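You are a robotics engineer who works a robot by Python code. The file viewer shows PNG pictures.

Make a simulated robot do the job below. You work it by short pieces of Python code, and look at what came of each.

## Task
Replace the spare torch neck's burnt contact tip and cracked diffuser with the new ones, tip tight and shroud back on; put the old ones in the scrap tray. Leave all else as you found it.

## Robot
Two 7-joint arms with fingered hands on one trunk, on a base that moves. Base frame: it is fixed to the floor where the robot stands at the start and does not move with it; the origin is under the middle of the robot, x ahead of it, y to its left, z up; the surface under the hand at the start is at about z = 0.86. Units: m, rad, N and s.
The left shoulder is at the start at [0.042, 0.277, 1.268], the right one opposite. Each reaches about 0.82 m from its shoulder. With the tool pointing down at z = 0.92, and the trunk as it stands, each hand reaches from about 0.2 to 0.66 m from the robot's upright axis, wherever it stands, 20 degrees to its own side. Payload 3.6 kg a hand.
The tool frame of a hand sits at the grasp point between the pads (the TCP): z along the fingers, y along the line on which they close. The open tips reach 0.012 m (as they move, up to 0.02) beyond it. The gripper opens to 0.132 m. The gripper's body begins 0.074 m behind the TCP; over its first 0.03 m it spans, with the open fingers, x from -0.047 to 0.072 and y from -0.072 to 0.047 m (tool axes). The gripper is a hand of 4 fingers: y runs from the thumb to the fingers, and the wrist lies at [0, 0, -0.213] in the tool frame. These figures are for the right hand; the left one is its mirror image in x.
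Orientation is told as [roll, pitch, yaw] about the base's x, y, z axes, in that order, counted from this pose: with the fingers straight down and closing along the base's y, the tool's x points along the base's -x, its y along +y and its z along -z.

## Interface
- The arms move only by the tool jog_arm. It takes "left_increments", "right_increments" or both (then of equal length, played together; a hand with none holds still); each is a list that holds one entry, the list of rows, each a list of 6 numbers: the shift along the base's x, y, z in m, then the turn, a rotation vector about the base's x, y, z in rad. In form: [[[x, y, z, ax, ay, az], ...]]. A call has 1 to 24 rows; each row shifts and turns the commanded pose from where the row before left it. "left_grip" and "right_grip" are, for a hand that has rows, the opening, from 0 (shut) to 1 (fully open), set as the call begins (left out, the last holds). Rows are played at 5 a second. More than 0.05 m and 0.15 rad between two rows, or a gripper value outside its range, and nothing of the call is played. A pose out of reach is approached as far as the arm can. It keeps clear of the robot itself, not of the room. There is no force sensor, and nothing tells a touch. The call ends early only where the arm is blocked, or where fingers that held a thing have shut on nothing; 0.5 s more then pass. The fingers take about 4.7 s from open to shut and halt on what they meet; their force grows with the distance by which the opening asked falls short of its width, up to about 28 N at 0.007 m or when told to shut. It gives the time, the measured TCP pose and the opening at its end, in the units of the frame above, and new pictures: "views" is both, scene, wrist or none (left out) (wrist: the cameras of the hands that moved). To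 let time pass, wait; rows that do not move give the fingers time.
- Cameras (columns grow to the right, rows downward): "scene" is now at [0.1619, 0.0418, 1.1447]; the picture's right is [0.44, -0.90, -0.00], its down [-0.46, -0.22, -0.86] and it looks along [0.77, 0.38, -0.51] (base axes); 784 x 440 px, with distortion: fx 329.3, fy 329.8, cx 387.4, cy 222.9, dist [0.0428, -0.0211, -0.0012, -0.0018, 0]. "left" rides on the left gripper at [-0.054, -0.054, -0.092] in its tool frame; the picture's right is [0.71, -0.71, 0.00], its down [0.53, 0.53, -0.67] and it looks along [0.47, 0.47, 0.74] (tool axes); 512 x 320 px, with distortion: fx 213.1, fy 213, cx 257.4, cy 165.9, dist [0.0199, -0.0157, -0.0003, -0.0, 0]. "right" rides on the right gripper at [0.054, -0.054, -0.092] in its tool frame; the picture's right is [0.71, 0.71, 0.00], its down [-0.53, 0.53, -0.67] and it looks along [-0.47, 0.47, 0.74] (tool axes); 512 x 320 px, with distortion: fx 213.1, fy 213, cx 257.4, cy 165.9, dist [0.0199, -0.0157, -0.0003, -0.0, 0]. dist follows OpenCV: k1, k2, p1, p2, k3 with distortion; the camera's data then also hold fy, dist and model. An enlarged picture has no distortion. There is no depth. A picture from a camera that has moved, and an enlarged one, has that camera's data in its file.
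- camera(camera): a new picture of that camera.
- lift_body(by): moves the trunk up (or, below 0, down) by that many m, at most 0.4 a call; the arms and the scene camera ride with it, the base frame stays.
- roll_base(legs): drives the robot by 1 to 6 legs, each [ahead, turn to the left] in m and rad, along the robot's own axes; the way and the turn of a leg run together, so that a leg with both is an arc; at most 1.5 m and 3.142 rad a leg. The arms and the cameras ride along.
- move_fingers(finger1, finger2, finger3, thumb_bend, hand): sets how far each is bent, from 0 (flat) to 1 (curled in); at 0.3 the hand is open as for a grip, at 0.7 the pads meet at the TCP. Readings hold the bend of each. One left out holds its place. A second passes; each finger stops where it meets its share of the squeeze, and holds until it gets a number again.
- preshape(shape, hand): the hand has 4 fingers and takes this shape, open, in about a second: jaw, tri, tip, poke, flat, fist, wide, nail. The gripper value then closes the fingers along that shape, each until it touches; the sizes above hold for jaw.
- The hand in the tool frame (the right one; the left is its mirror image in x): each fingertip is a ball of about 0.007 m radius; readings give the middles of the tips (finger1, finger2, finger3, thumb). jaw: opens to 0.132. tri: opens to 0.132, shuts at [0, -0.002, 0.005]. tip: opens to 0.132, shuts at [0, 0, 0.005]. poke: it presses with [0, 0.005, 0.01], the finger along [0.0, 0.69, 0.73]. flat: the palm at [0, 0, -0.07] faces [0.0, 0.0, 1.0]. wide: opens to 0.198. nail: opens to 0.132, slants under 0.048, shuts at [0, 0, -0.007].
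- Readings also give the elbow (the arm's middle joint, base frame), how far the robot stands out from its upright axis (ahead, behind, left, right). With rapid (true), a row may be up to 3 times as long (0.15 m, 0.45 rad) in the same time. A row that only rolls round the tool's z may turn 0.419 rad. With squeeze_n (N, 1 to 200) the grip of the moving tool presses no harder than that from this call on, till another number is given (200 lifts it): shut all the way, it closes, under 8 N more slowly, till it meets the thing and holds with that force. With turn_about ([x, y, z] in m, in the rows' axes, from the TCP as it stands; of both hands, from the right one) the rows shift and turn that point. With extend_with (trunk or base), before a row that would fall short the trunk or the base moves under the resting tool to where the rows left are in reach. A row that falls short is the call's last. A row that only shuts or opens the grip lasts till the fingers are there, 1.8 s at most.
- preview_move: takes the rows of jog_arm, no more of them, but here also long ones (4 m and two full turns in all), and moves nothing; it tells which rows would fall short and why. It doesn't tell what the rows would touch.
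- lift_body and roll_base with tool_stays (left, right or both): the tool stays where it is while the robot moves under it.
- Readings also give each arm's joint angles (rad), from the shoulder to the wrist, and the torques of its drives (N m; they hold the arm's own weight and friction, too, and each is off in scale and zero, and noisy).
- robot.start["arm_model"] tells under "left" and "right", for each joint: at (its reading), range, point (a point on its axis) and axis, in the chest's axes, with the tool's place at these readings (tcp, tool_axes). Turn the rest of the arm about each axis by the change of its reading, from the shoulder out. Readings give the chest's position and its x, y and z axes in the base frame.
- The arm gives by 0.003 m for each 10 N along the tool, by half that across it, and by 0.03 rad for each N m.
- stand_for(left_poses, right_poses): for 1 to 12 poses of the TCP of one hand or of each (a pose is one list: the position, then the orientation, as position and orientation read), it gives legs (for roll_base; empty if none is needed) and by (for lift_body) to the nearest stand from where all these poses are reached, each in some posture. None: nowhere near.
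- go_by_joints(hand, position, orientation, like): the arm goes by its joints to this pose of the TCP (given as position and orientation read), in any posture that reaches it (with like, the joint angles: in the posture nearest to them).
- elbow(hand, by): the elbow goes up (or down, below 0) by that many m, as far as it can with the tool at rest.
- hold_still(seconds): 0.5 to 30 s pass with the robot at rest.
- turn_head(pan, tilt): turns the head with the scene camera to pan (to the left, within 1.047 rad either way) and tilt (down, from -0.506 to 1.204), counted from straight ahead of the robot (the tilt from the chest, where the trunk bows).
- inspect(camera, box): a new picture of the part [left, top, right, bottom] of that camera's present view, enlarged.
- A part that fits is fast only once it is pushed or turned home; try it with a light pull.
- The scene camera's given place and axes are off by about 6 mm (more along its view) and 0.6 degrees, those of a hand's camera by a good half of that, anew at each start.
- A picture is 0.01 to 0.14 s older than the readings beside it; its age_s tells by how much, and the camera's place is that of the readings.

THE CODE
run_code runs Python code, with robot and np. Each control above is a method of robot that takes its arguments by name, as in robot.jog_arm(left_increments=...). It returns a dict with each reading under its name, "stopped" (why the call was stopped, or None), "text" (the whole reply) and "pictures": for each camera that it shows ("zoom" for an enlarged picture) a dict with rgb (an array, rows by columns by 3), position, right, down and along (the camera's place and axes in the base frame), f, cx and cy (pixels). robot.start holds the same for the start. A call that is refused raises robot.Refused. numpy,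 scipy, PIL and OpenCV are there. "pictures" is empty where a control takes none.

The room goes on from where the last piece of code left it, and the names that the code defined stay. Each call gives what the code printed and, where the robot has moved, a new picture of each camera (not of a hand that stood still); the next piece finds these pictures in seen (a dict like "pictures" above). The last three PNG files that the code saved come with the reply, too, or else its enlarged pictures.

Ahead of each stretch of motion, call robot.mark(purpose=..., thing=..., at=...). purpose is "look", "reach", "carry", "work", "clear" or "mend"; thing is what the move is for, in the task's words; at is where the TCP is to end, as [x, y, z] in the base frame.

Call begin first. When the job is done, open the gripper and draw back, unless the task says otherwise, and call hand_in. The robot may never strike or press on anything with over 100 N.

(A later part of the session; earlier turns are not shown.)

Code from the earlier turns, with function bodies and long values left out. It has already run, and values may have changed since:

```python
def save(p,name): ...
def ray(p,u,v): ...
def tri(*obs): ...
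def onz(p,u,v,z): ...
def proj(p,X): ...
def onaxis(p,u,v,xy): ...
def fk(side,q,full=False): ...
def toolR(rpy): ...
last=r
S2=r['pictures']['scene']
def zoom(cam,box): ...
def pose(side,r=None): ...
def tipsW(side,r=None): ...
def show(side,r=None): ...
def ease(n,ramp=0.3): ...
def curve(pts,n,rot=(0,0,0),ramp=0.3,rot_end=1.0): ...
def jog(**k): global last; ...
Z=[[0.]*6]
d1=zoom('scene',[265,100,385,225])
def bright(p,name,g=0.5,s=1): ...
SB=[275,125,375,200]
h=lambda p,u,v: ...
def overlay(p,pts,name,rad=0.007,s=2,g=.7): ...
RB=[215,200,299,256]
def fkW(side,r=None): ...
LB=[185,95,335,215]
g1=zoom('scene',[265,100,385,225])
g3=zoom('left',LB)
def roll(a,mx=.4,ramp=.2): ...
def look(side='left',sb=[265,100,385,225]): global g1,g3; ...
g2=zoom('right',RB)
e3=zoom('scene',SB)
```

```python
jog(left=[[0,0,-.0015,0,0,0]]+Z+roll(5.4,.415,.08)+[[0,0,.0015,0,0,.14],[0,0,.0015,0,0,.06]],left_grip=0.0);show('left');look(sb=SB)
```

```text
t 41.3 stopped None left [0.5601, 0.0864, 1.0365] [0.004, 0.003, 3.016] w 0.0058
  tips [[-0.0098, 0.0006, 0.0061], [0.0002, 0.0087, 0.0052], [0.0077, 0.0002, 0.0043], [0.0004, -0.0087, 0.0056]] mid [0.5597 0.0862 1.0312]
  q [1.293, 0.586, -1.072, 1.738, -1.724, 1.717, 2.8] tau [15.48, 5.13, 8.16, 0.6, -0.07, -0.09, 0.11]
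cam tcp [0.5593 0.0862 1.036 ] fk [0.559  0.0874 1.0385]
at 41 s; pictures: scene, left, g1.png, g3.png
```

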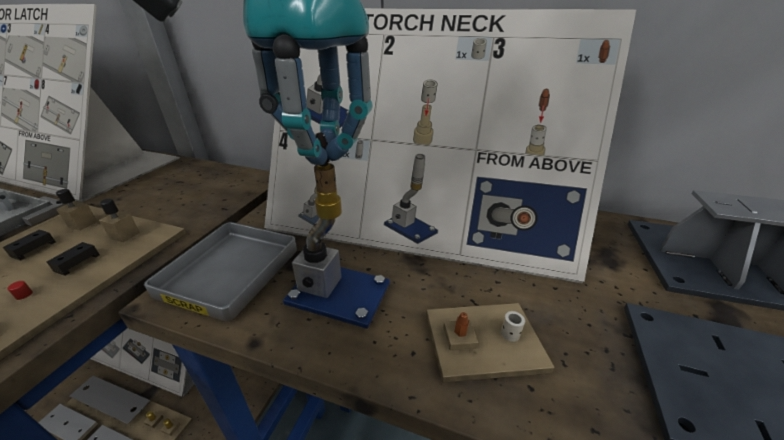

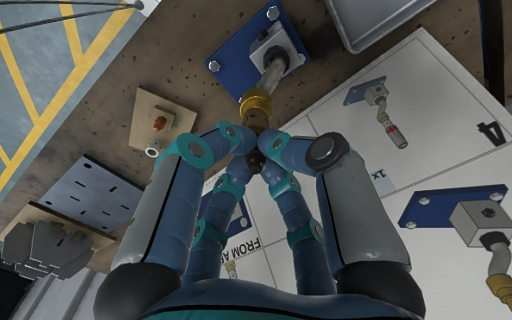

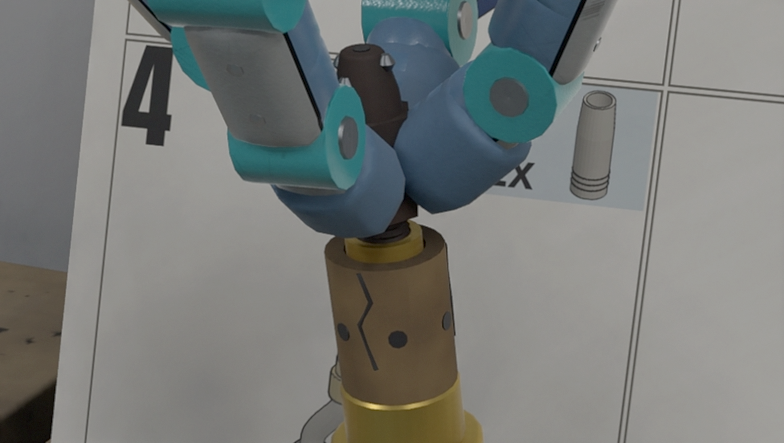

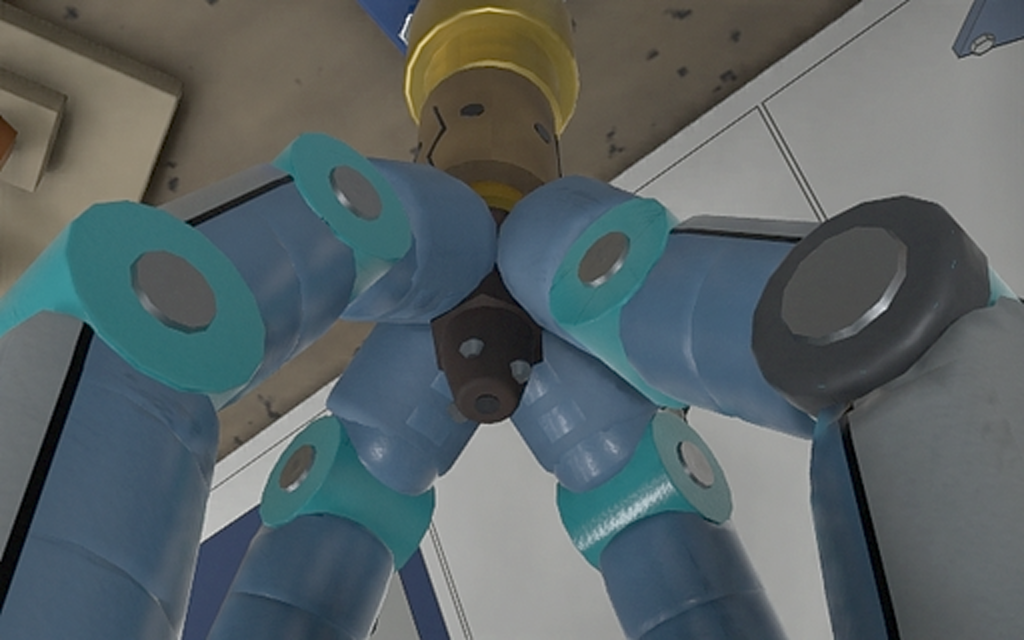

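```python
jog(left=Z+roll(-5.6,.415,.08),left_grip=0.17);show('left')
jog(left=[[0,0,-.002,0,0,0]]+Z+roll(5.4,.415,.08)+[[0,0,.0015,0,0,.14],[0,0,.0015,0,0,.06]],left_grip=0.0);show('left');look(sb=SB)
```

```text
t 45.8 stopped None left [0.5595, 0.0875, 1.0387] [0.001, 0.005, -2.584] w 0.0228
  tips [[-0.0175, 0.0002, 0.0046], [0.0, 0.018, 0.0056], [0.0175, -0.0005, 0.0051], [0.0003, -0.0181, 0.0048]] mid [0.5595 0.0876 1.0337]
  q [1.422, 0.642, -1.237, 1.744, -1.616, 1.578, -2.782] tau [13.77, 4.29, 5.89, -1.01, -0.11, 0.01, 0.08]
t 50.1 stopped None left [0.5588, 0.0852, 1.0374] [0.004, 0.001, 3.025] w 0.0094
  tips [[-0.0107, -0.0012, 0.0045], [0.0002, 0.0071, 0.0025], [0.0085, -0.0002, 0.0054], [0.0003, -0.0103, 0.0039]] mid [0.5585 0.0864 1.0333]
  q [1.293, 0.583, -1.068, 1.738, -1.726, 1.723, 2.812] tau [15.15, 6.12, 7.1, -0.61, -0.34, 0.59, 0.07]
cam tcp [0.5591 0.0852 1.0376] fk [0.5589 0.0865 1.0393]
at 50 s; pictures: scene, left, g1.png, g3.png
```

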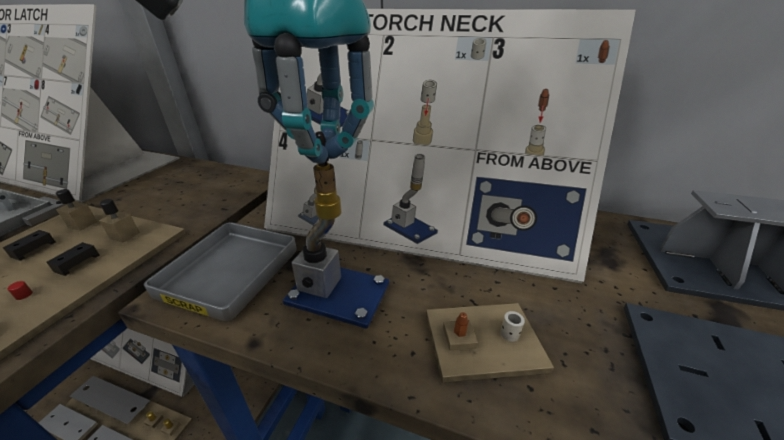

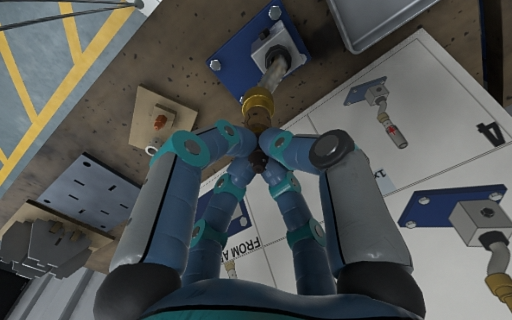

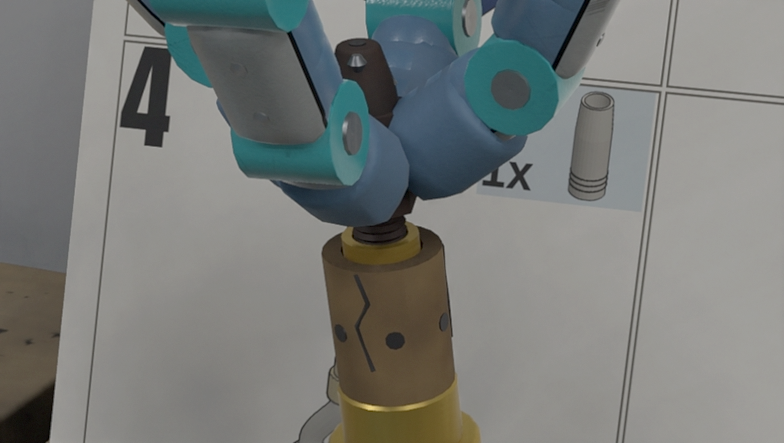

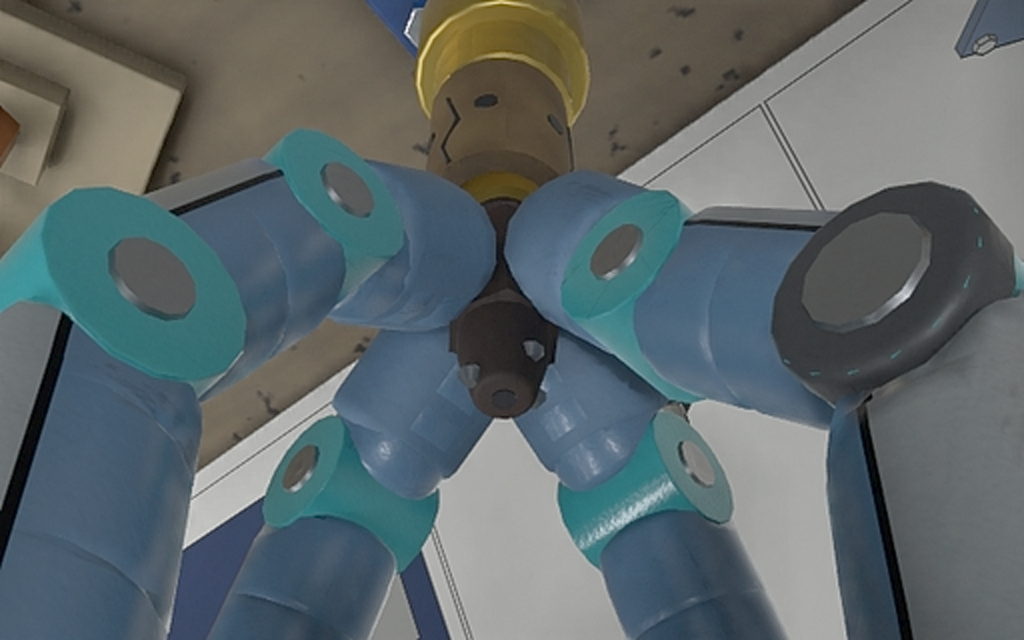

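```python
jog(left=Z+roll(-5.6,.415,.08),left_grip=0.17);show('left')
e3=zoom('scene',SB);bright(e3,'e3.png',.6,1)
jog(left=[[0,0,-.002,0,0,0]]+Z+roll(5.4,.415,.08)+[[0,0,.0015,0,0,.14],[0,0,.0015,0,0,.06]],left_grip=0.0);show('left');look(sb=SB)
```

```text
t 54.4 stopped None left [0.558, 0.088, 1.0388] [0.001, 0.004, -2.58] w 0.0218
  tips [[-0.0177, 0.0001, 0.0053], [-0.0001, 0.0179, 0.0048], [0.018, 0.0003, 0.0049], [-0.0004, -0.0177, 0.0056]] mid [0.5581 0.0879 1.0336]
  q [1.421, 0.644, -1.234, 1.749, -1.616, 1.581, -2.777] tau [13.67, 4.5, 5.85, -1.05, -0.11, -0.01, 0.1]
t 58.7 stopped None left [0.56, 0.0873, 1.0413] [0.002, 0.006, 3.023] w 0.0053
  tips [[-0.0106, 0.0002, 0.005], [-0.0002, 0.0095, 0.0047], [0.0079, -0.0004, 0.0037], [0.0003, -0.0086, 0.0055]] mid [0.5594 0.0872 1.0366]
  q [1.29, 0.583, -1.051, 1.742, -1.728, 1.738, 2.81] tau [13.74, 4.05, 6.03, -0.15, -0.04, 0.03, 0.02]
cam tcp [0.5603 0.0865 1.0404] fk [0.5591 0.0869 1.0421]
at 59 s; pictures: scene, left, e3.png, g1.png, g3.png
```

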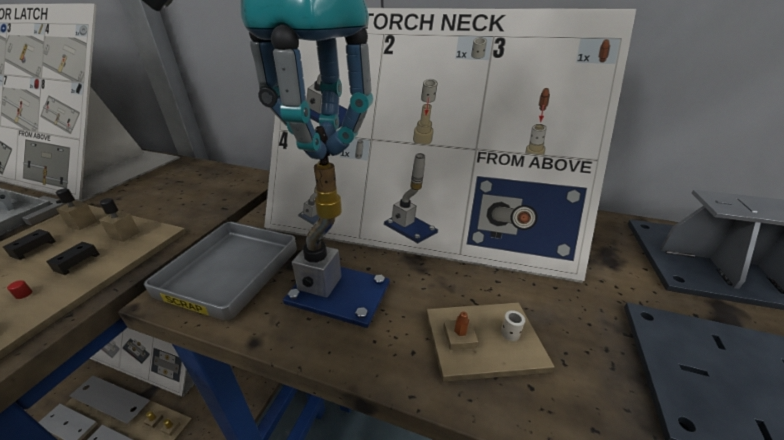

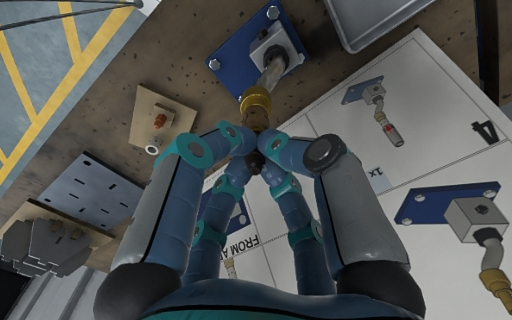

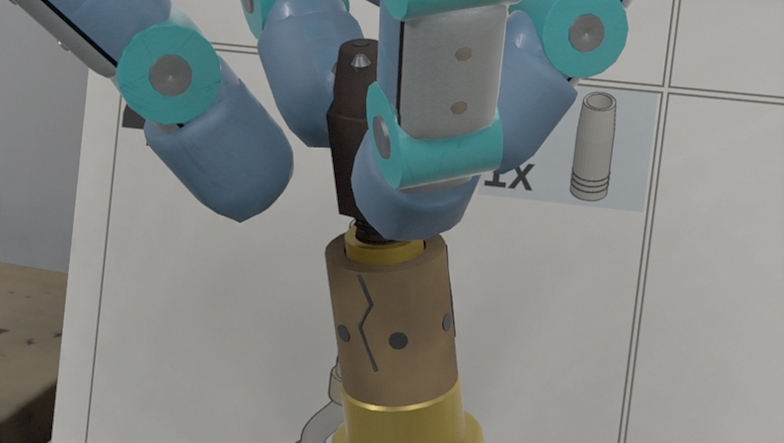

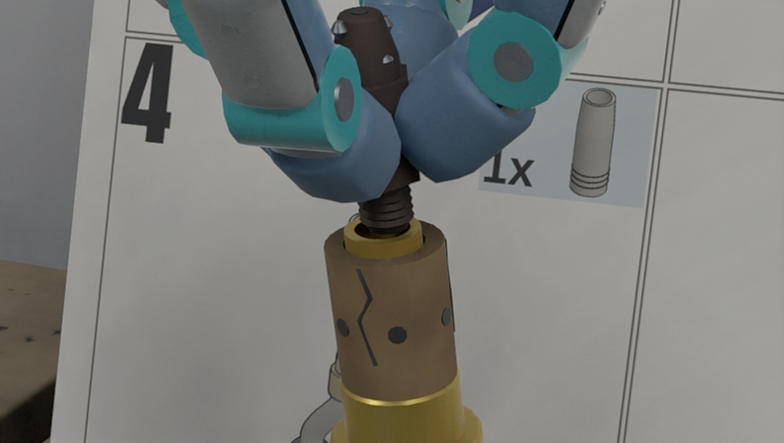

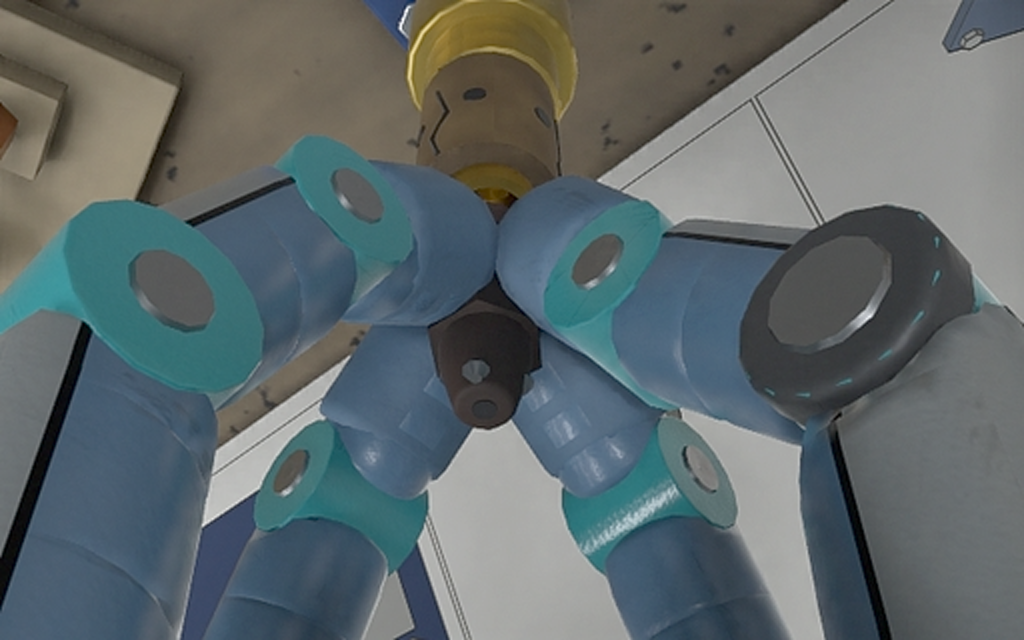

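```python
print([onz(S2,u,v,.881) for u,v in [(145,286),(226,222),(298,237),(226,310)]])
FREE=dict(last);g_free=(g1,g3)
CL=np.array([0.5595,0.0873,1.0410])   # commanded left TCP, tracked
NL=CL[:2].copy()
def goL(pts,n,rot=(0,0,0),pre=[],post=[],**k):
    global CL
    rows=pre+curve([CL]+[np.array(p,float) for p in pts],n,rot=rot)+post
    jog(left=rows,**k);CL=CL+np.array(rows)[:,:3].sum(0);show('left');print('  cmd',CL.round(4))
tgt=[0.597,0.220,0.888]
robot.mark(purpose='carry',thing='burnt contact tip',at=tgt)
goL([CL+[0,0,.035],[0.59,0.225,1.07],tgt],13,rot=(0,0,-.37))
look(sb=[140,190,320,325])
e4=zoom('scene',SB);bright(e4,'e4.png',.7,1)
```

```text
[array([0.5344, 0.2871, 0.881 ]), array([0.6586, 0.2614, 0.881 ]), array([0.6332, 0.153 , 0.881 ]), array([0.5094, 0.1862, 0.881 ])]
t 61.8 stopped None left [0.5978, 0.2196, 0.8881] [0.006, 0.007, 2.651] w 0.0047
  tips [[-0.0106, 0.0002, 0.005], [-0.0002, 0.0095, 0.0047], [0.0079, -0.0004, 0.0037], [0.0004, -0.0096, 0.0068]] mid [0.5973 0.2199 0.883 ]
  q [1.014, 0.798, -1.19, 1.607, -1.894, 1.405, 2.066] tau [13.05, 5.65, 5.65, 0.46, -0.11, 0.02, 0.09]
  cmd [0.597 0.22  0.888]
cam tcp [0.5978 0.2187 0.8883] fk [0.5964 0.2196 0.8901]
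at 62 s; pictures: scene, left, g1.png, g3.png, e4.png
```

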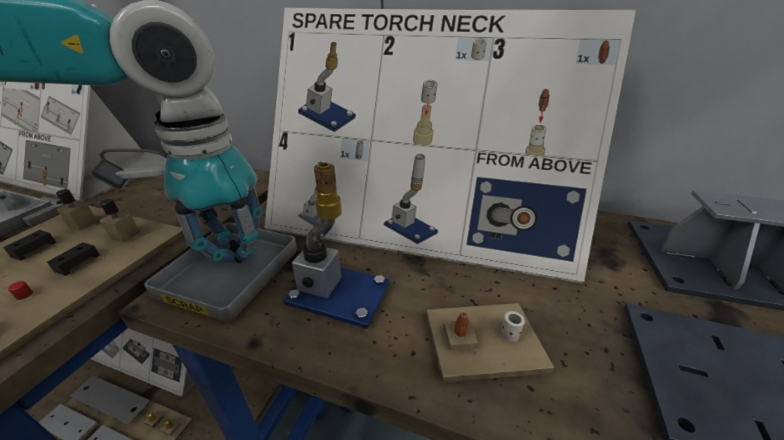

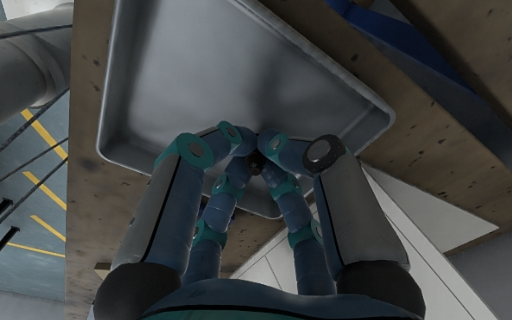

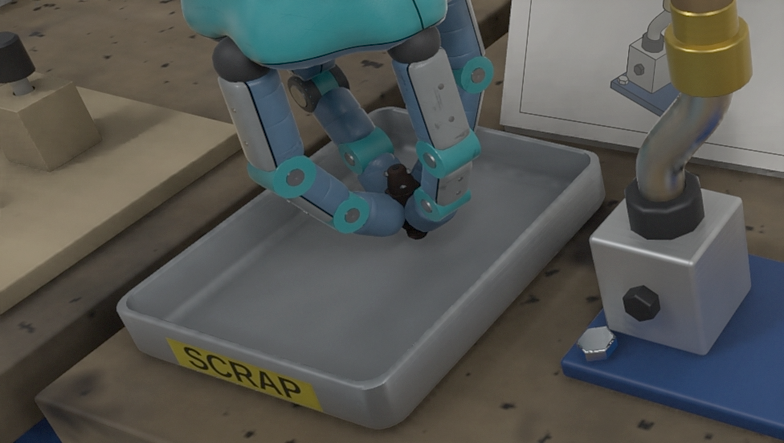

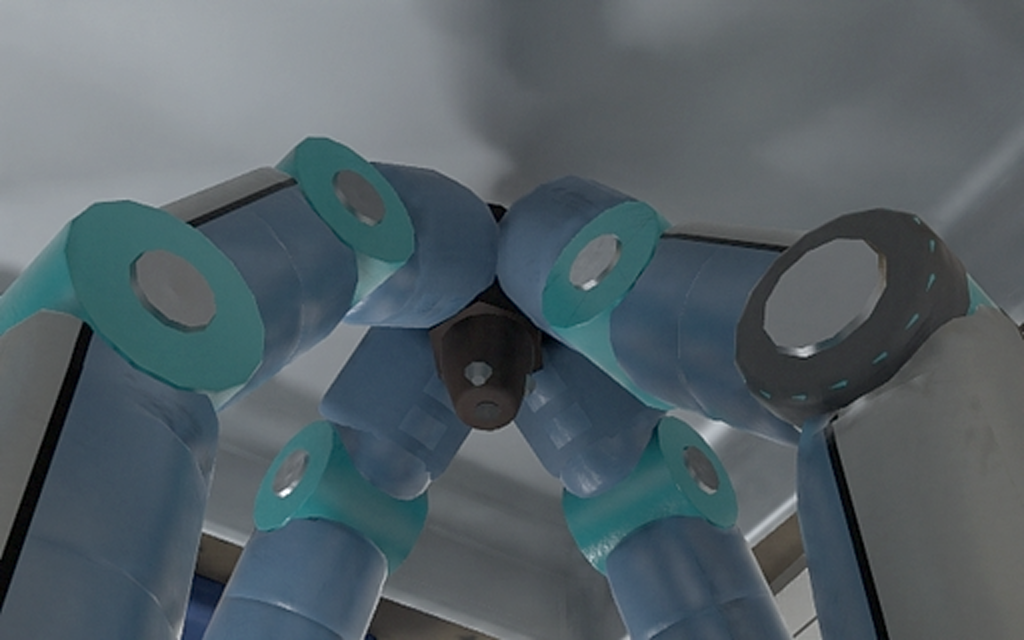

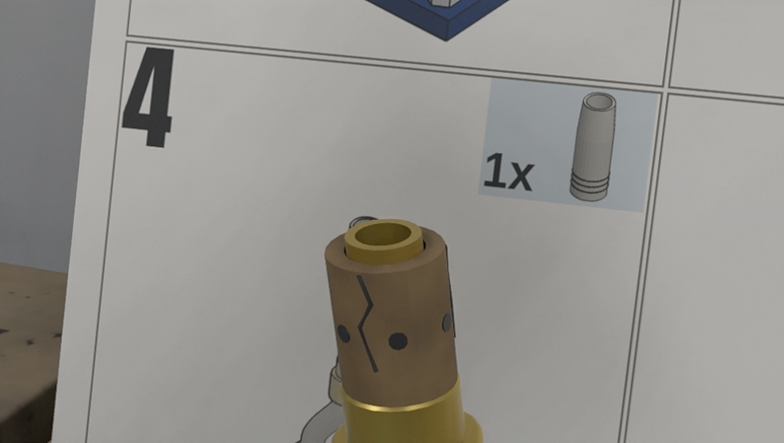

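```python
goL([CL+[0,0,-.003]],2)
robot.mark(purpose='clear',thing='burnt contact tip',at=CL.tolist())
jog(left=Z,left_grip=0.27)
tgt=[NL[0],NL[1],1.013]
robot.mark(purpose='reach',thing='cracked diffuser',at=tgt)
goL([[0.59,0.22,1.07],[NL[0],NL[1],1.09],[NL[0],NL[1],1.04],tgt],14)
look(sb=SB)
e5=zoom('scene',[140,205,320,325]);bright(e5,'e5.png',.7,1)
```

```text
t 62.7 stopped None left [0.5972, 0.22, 0.886] [0.006, 0.007, 2.651] w 0.0047
  tips [[-0.0106, 0.0002, 0.005], [-0.0002, 0.0095, 0.0047], [0.0079, -0.0004, 0.0037], [0.0004, -0.0096, 0.0068]] mid [0.5967 0.2203 0.8809]
  q [1.011, 0.796, -1.192, 1.604, -1.899, 1.401, 2.066] tau [12.2, 5.41, 5.37, 0.37, -0.16, -0.05, 0.1]
  cmd [0.597 0.22  0.885]
t 67.5 stopped None left [0.5584, 0.0867, 1.0138] [0.006, 0.007, 2.651] w 0.0356
  tips [[-0.0247, 0.0001, 0.0046], [-0.0005, 0.0253, 0.0049], [0.0243, 0.0001, 0.0052], [-0.0002, -0.0243, 0.0051]] mid [0.558  0.0865 1.0089]
  q [1.288, 0.595, -1.143, 1.738, -1.738, 1.642, 2.435] tau [13.3, 5.01, 6.0, 0.07, -0.12, -0.01, 0.06]
  cmd [0.5595 0.0873 1.013 ]
cam tcp [0.5594 0.0866 1.0134] fk [0.5569 0.0866 1.0145]
at 67 s; pictures: scene, left, g1.png, g3.png, e5.png
```

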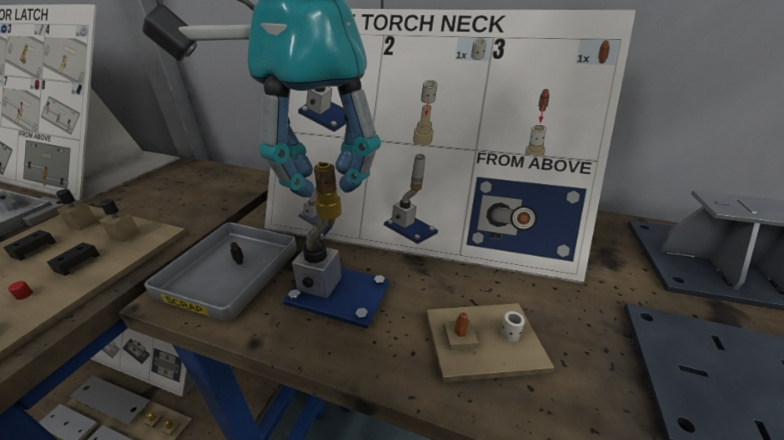

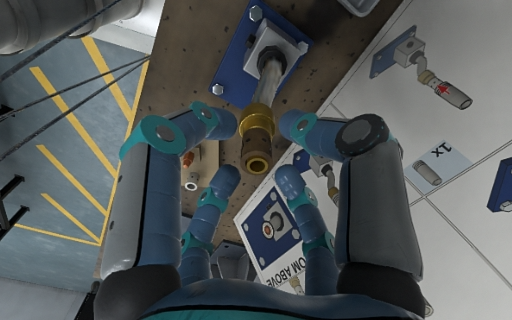

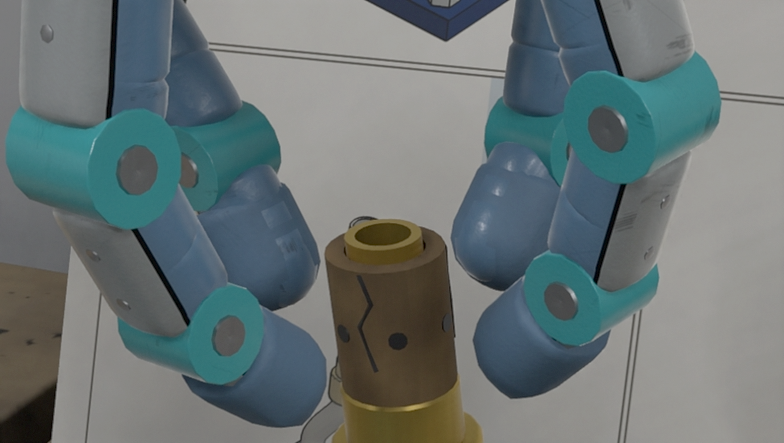

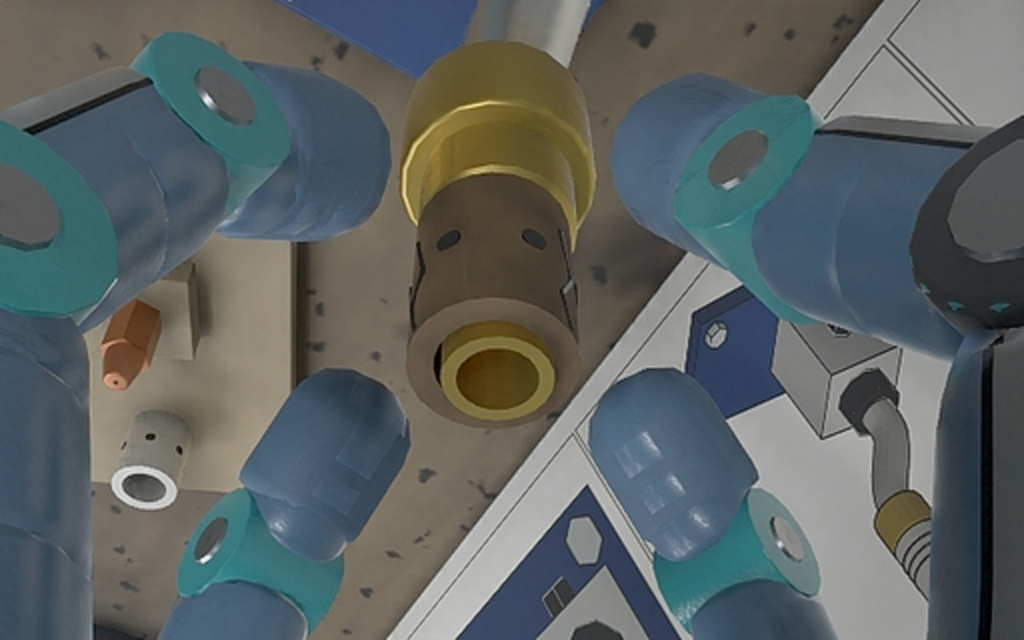

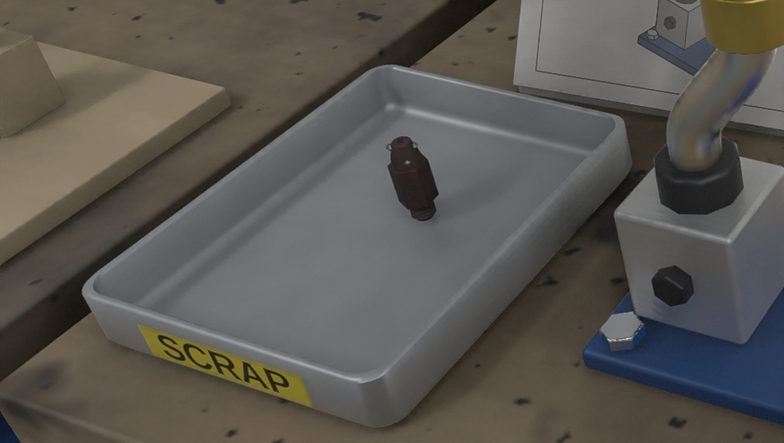

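```python
REF=(g1,g3,dict(last),CL.copy())
jog(left=Z,left_grip=0.0,squeeze_n=10);show('left')
robot.mark(purpose='work',thing='cracked diffuser',at=(CL+[0,0,.032]).tolist())
goL([CL+[0,0,.032]],5)
look(sb=[270,115,380,200])
```

```text
t 69.2 stopped None left [0.5593, 0.0866, 1.0131] [0.002, 0.007, 2.652] w 0.0106
  tips [[-0.0129, 0.0001, 0.0057], [0.0006, 0.0142, 0.0044], [0.0123, 0.0001, 0.005], [-0.0003, -0.0112, 0.0064]] mid [0.5589 0.0859 1.0077]
  q [1.288, 0.595, -1.143, 1.737, -1.74, 1.644, 2.435] tau [13.75, 3.68, 6.35, 0.13, 0.01, -0.5, 0.06]
t 70.7 stopped None left [0.5589, 0.0874, 1.0448] [0.005, 0.007, 2.65] w 0.0102
  tips [[-0.0116, -0.0001, 0.0062], [0.0006, 0.0142, 0.0044], [0.0123, 0.0001, 0.005], [-0.0003, -0.0112, 0.0064]] mid [0.5588 0.0866 1.0393]
  q [1.335, 0.611, -1.103, 1.749, -1.682, 1.688, 2.445] tau [13.59, 4.47, 5.93, -0.58, -0.1, 0.0, 0.05]
  cmd [0.5595 0.0873 1.045 ]
cam tcp [0.5589 0.0882 1.0444] fk [0.557  0.0873 1.0466]
at 71 s; pictures: scene, left, g1.png, g3.png
```

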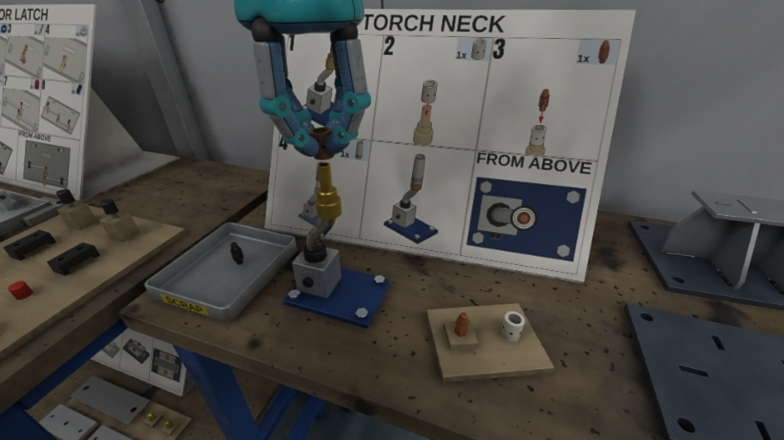

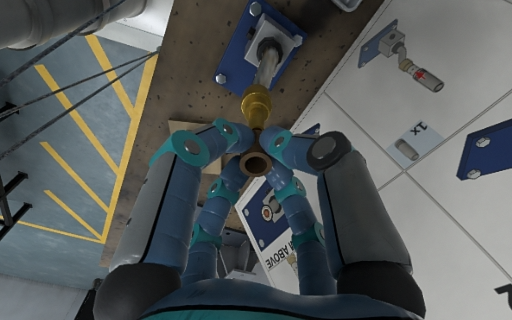

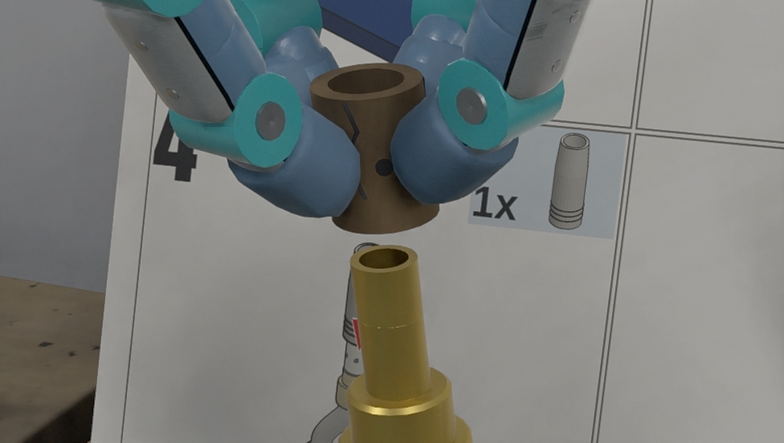

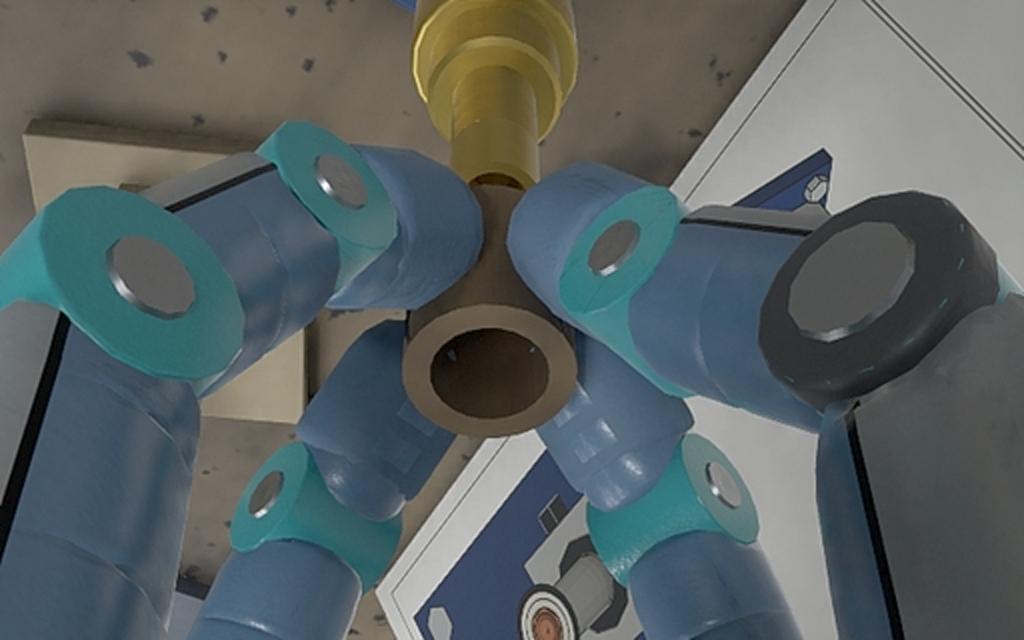

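```python
REF2=(g1,g3,dict(last),CL.copy())
tgt=[0.557,0.232,0.8835]
robot.mark(purpose='carry',thing='cracked diffuser',at=tgt)
goL([CL+[0,0.02,.02],[0.557,0.232,1.05],tgt],12,rot=(0,0,-.5))
look(sb=[140,190,320,325])
```

```text
t 73.6 stopped None left [0.5563, 0.2333, 0.8838] [0.002, 0.002, 2.148] w 0.0103
  tips [[-0.0115, -0.0003, 0.0046], [0.0006, 0.0142, 0.0044], [0.0123, 0.0001, 0.005], [-0.0003, -0.0113, 0.0052]] mid [0.5559 0.2327 0.879 ]
  q [0.963, 0.888, -1.21, 1.784, -1.918, 1.395, 1.651] tau [11.94, 6.61, 5.69, 0.75, -0.13, -0.03, 0.1]
  cmd [0.557  0.232  0.8835]
cam tcp [0.5573 0.233  0.8839] fk [0.555  0.232  0.8856]
at 74 s; pictures: scene, left, g1.png, g3.png
```

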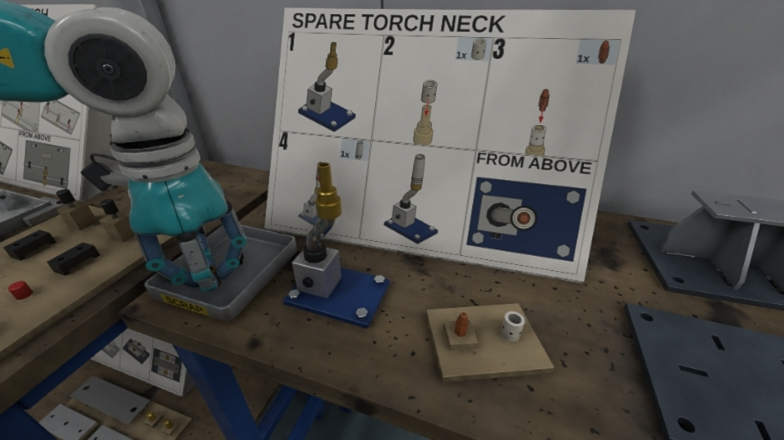

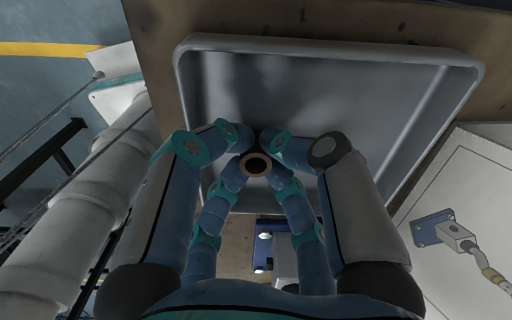

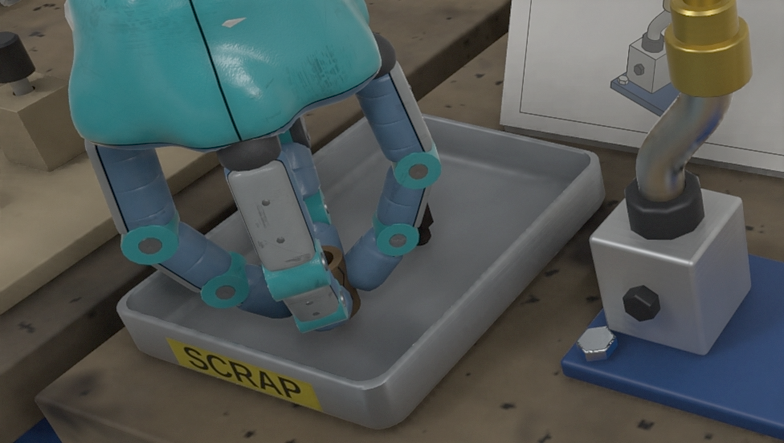

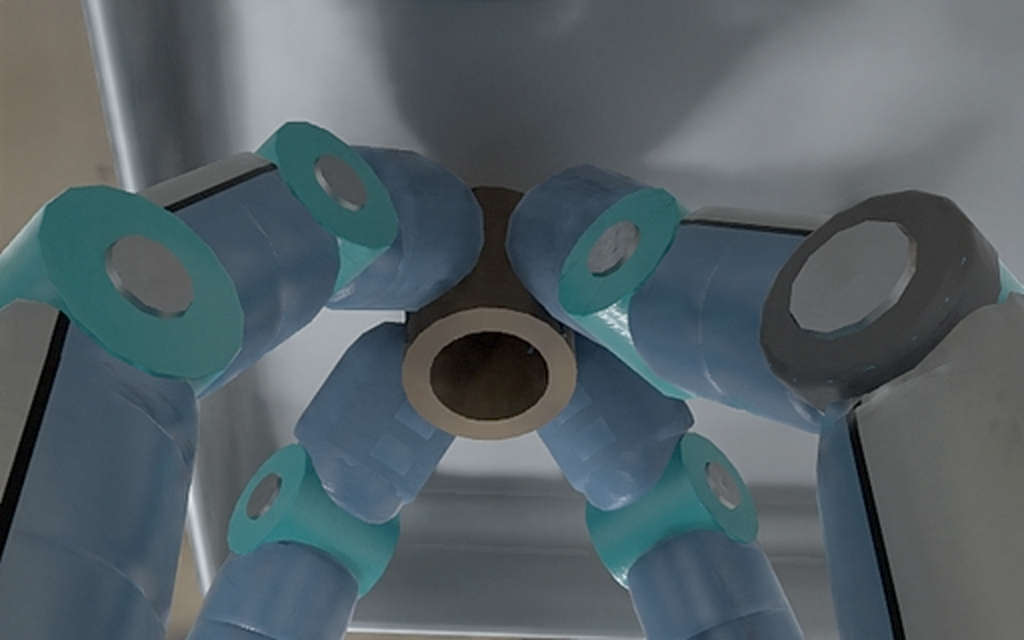

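```python
robot.mark(purpose='clear',thing='cracked diffuser',at=CL.tolist())
jog(left=Z,left_grip=0.2)
tgt=[0.515,-0.093,0.912]
pts=[[0.552,0.228,1.06],[0.52,0.05,1.08],[0.515,-0.093,1.0],tgt]
pv=robot.preview_move(left_increments=[curve([CL]+pts,18,rot=(0,0,.38))]);print(pv['text'])
if 'every row is in reach' in pv['text']:
    robot.mark(purpose='reach',thing='new diffuser',at=[0.515,-0.093,0.887])
    goL(pts,18,rot=(0,0,.38),left_grip=0.24)
    look(sb=[430,270,580,370])
    e5=zoom('scene',[140,205,320,325]);bright(e5,'e5.png',.7,1)
```

```text
every row is in reach
left fingertips at the last pose, as now bent (base frame): [[0.5, -0.082, 0.907], [0.504, -0.109, 0.907], [0.532, -0.104, 0.907], [0.527, -0.076, 0.907]]
t 79.2 stopped None left [0.5149, -0.0922, 0.9121] [0.0, 0.002, 2.53] w 0.0332
  tips [[-0.022, -0.0004, 0.0048], [-0.0001, 0.0236, 0.0048], [0.0222, -0.0001, 0.0051], [-0.0005, -0.0226, 0.0051]] mid [ 0.5148 -0.0923  0.9071]
  q [1.332, 0.019, -1.354, 1.236, -1.864, 1.454, 2.424] tau [12.17, 3.13, 5.15, 0.64, -0.13, -0.03, 0.04]
  cmd [ 0.515 -0.093  0.912]
cam tcp [ 0.5143 -0.092   0.9114] fk [ 0.5138 -0.0928  0.9132]
at 79 s; pictures: scene, left, g1.png, g3.png, e5.png
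```

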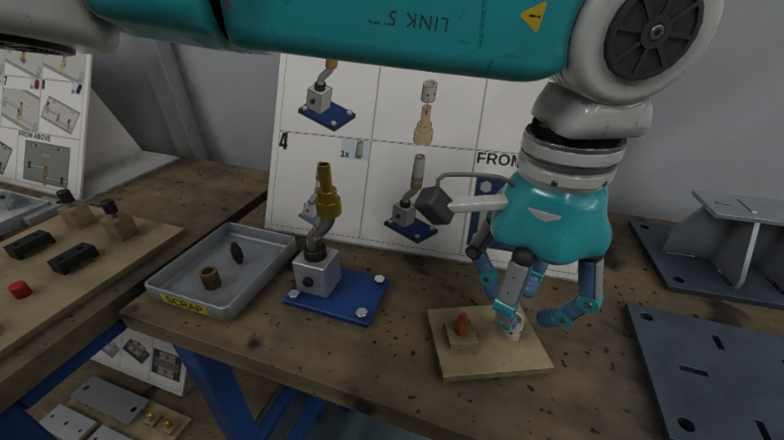

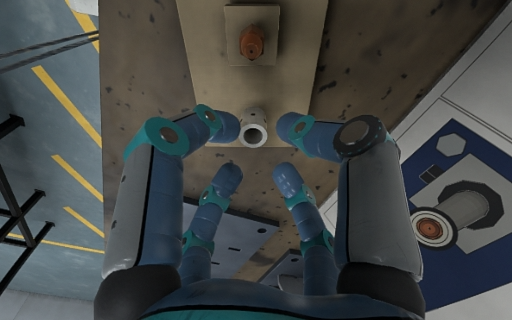

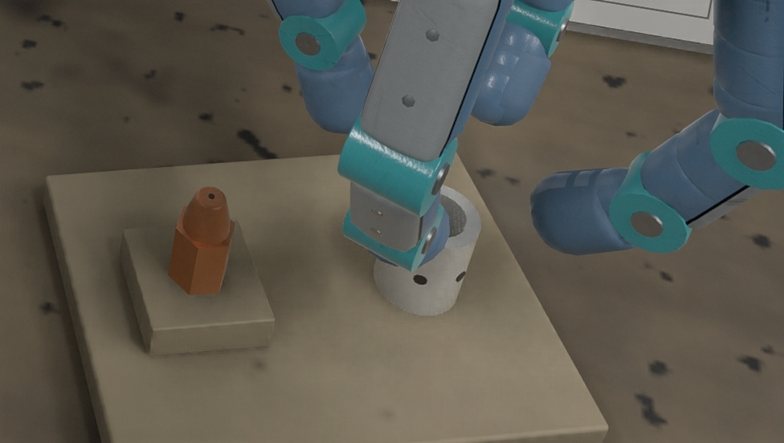

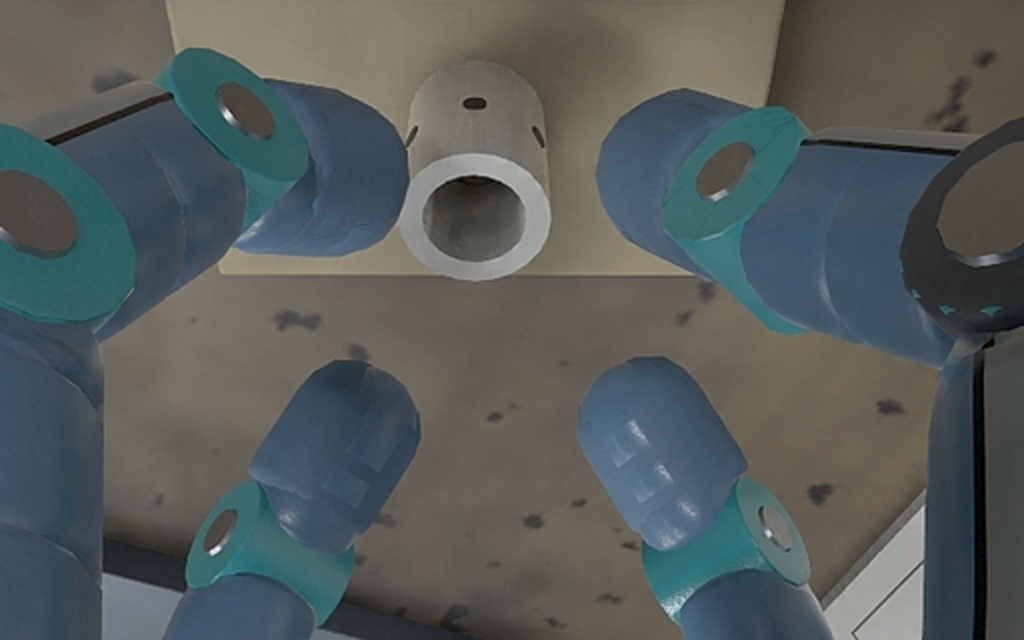

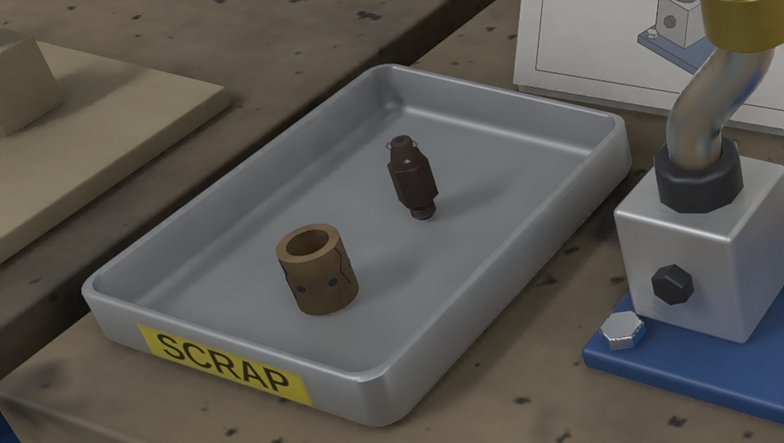

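```python
s2=np.sqrt(.5)
def toolcam(p,side='left'):
    q={k:v for k,v in p.items() if k!='rgb'};sx=-1 if side=='left' else 1
    a=np.radians(41.95)
    q['position']=np.array([sx*.054,-.054,-.092]);q['along']=np.array([-sx*s2*np.sin(a),s2*np.sin(a),np.cos(a)])
    q['down']=np.array([-sx*s2*np.cos(a),s2*np.cos(a),-np.sin(a)]);q['right']=np.array([s2,sx*s2,0]);return q
def bysize(p,u,v,w,dia):
    o,d=ray(p,(u-.5)/2,(v-.5)/2);return (o+d*(p['f']*dia/(w/2))/(d@p['along'])).round(4)
TC=toolcam(g3)
print('ref old diffuser',bysize(TC,493.5,363,173,.0175),onz(*h(TC,493.5,363),-.003),'stem',onz(*h(TC,497,378),-.005))
print('held old',bysize(TC,490,371,175,.0175))
Xn=bysize(TC,474.5,217,151,.0175);print('new',Xn,onz(*h(TC,474.5,217),.912-.8895))
for uv in [(325,172),(680,172),(357,425),(642,424)]: print('finger',onz(*h(TC,*uv),.005))
k1=zoom('left',[210,10,294,66]);bright(k1,'k1.png',.7,2)
HOV=(dict(last),CL.copy())
```

```text
ref old diffuser [-0.0007 -0.     -0.0053] [ 0.0007  0.0014 -0.003 ] stem [ 0.0012  0.0014 -0.005 ]
held old [-0.0012  0.     -0.0069]
new [-0.0034  0.0005  0.0186] [-0.0017  0.0024  0.0225]
finger [-0.0238  0.0004  0.005 ]
finger [ 0.001  -0.0243  0.005 ]
finger [0.001  0.0248 0.005 ]
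finger [0.0249 0.0008 0.005 ]
at 79 s; pictures: k1.png
```

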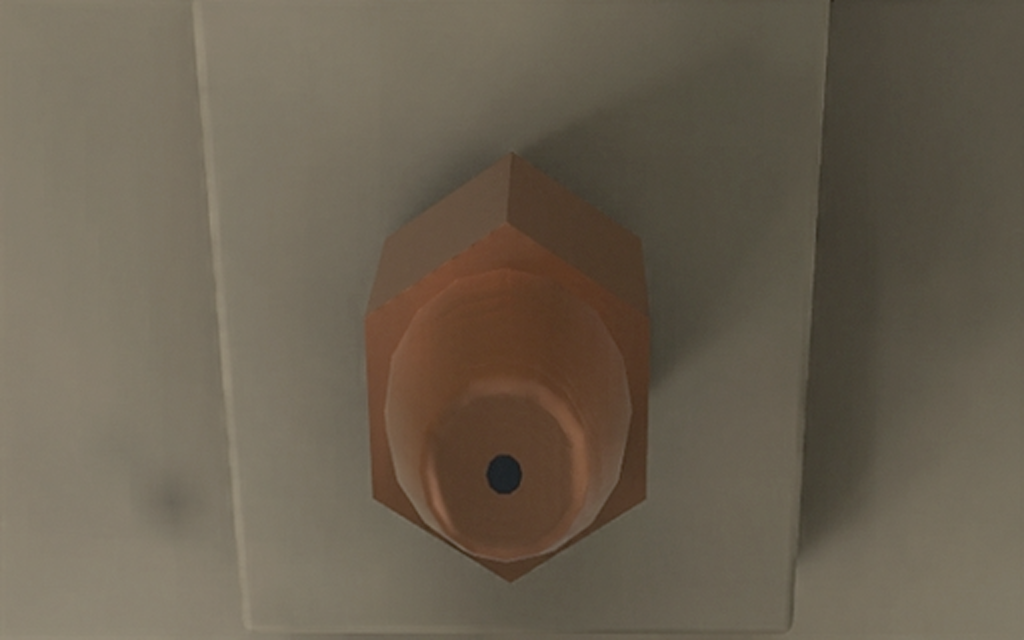

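```python
RL=toolR([0,0,2.53])
d=RL@np.array([-.0026,.001,.0245]);print(d)
Xt=onz(*h(toolcam(k1),503,474),.912-.9005)-[.0008,.0006,0];TIPL=CL+RL@Xt;print('new tip, left frame',TIPL)
goL([CL+[d[0],d[1],-.008],CL+d],4)
k2=zoom('left',LB);bright(k2,'k2.png',.7,2)
jog(left=Z,left_grip=0.0,squeeze_n=6);show('left')
look(sb=[430,270,580,370])
```

```text
[-0.00270288  0.00067411 -0.0245    ]
new tip, left frame [ 0.50323874 -0.04236945  0.9005    ]
t 80.5 stopped None left [0.5137, -0.0917, 0.8872] [0.0, 0.002, 2.53] w 0.0332
  tips [[-0.022, -0.0004, 0.0048], [-0.0001, 0.0236, 0.0048], [0.0222, -0.0001, 0.0051], [-0.0005, -0.0226, 0.0051]] mid [ 0.5136 -0.0918  0.8822]
  q [1.295, 0.0, -1.386, 1.203, -1.89, 1.414, 2.412] tau [12.29, 2.3, 5.07, 0.74, -0.12, 0.02, 0.09]
  cmd [ 0.5123 -0.0923  0.8875]
t 82.2 stopped None left [0.5134, -0.092, 0.8867] [0.0, 0.002, 2.53] w 0.0147
  tips [[-0.0152, 0.0007, 0.0051], [-0.0002, 0.0129, 0.0035], [0.012, -0.0002, 0.0045], [0.0, -0.0133, 0.0059]] mid [ 0.5127 -0.0915  0.8819]
  q [1.295, -0.002, -1.388, 1.201, -1.89, 1.414, 2.412] tau [12.11, 1.76, 5.05, 0.38, -0.13, -0.02, 0.06]
cam tcp [ 0.5133 -0.0933  0.8861] fk [ 0.5104 -0.0928  0.8883]
at 82 s; pictures: scene, left, k2.png, g1.png, g3.png
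```

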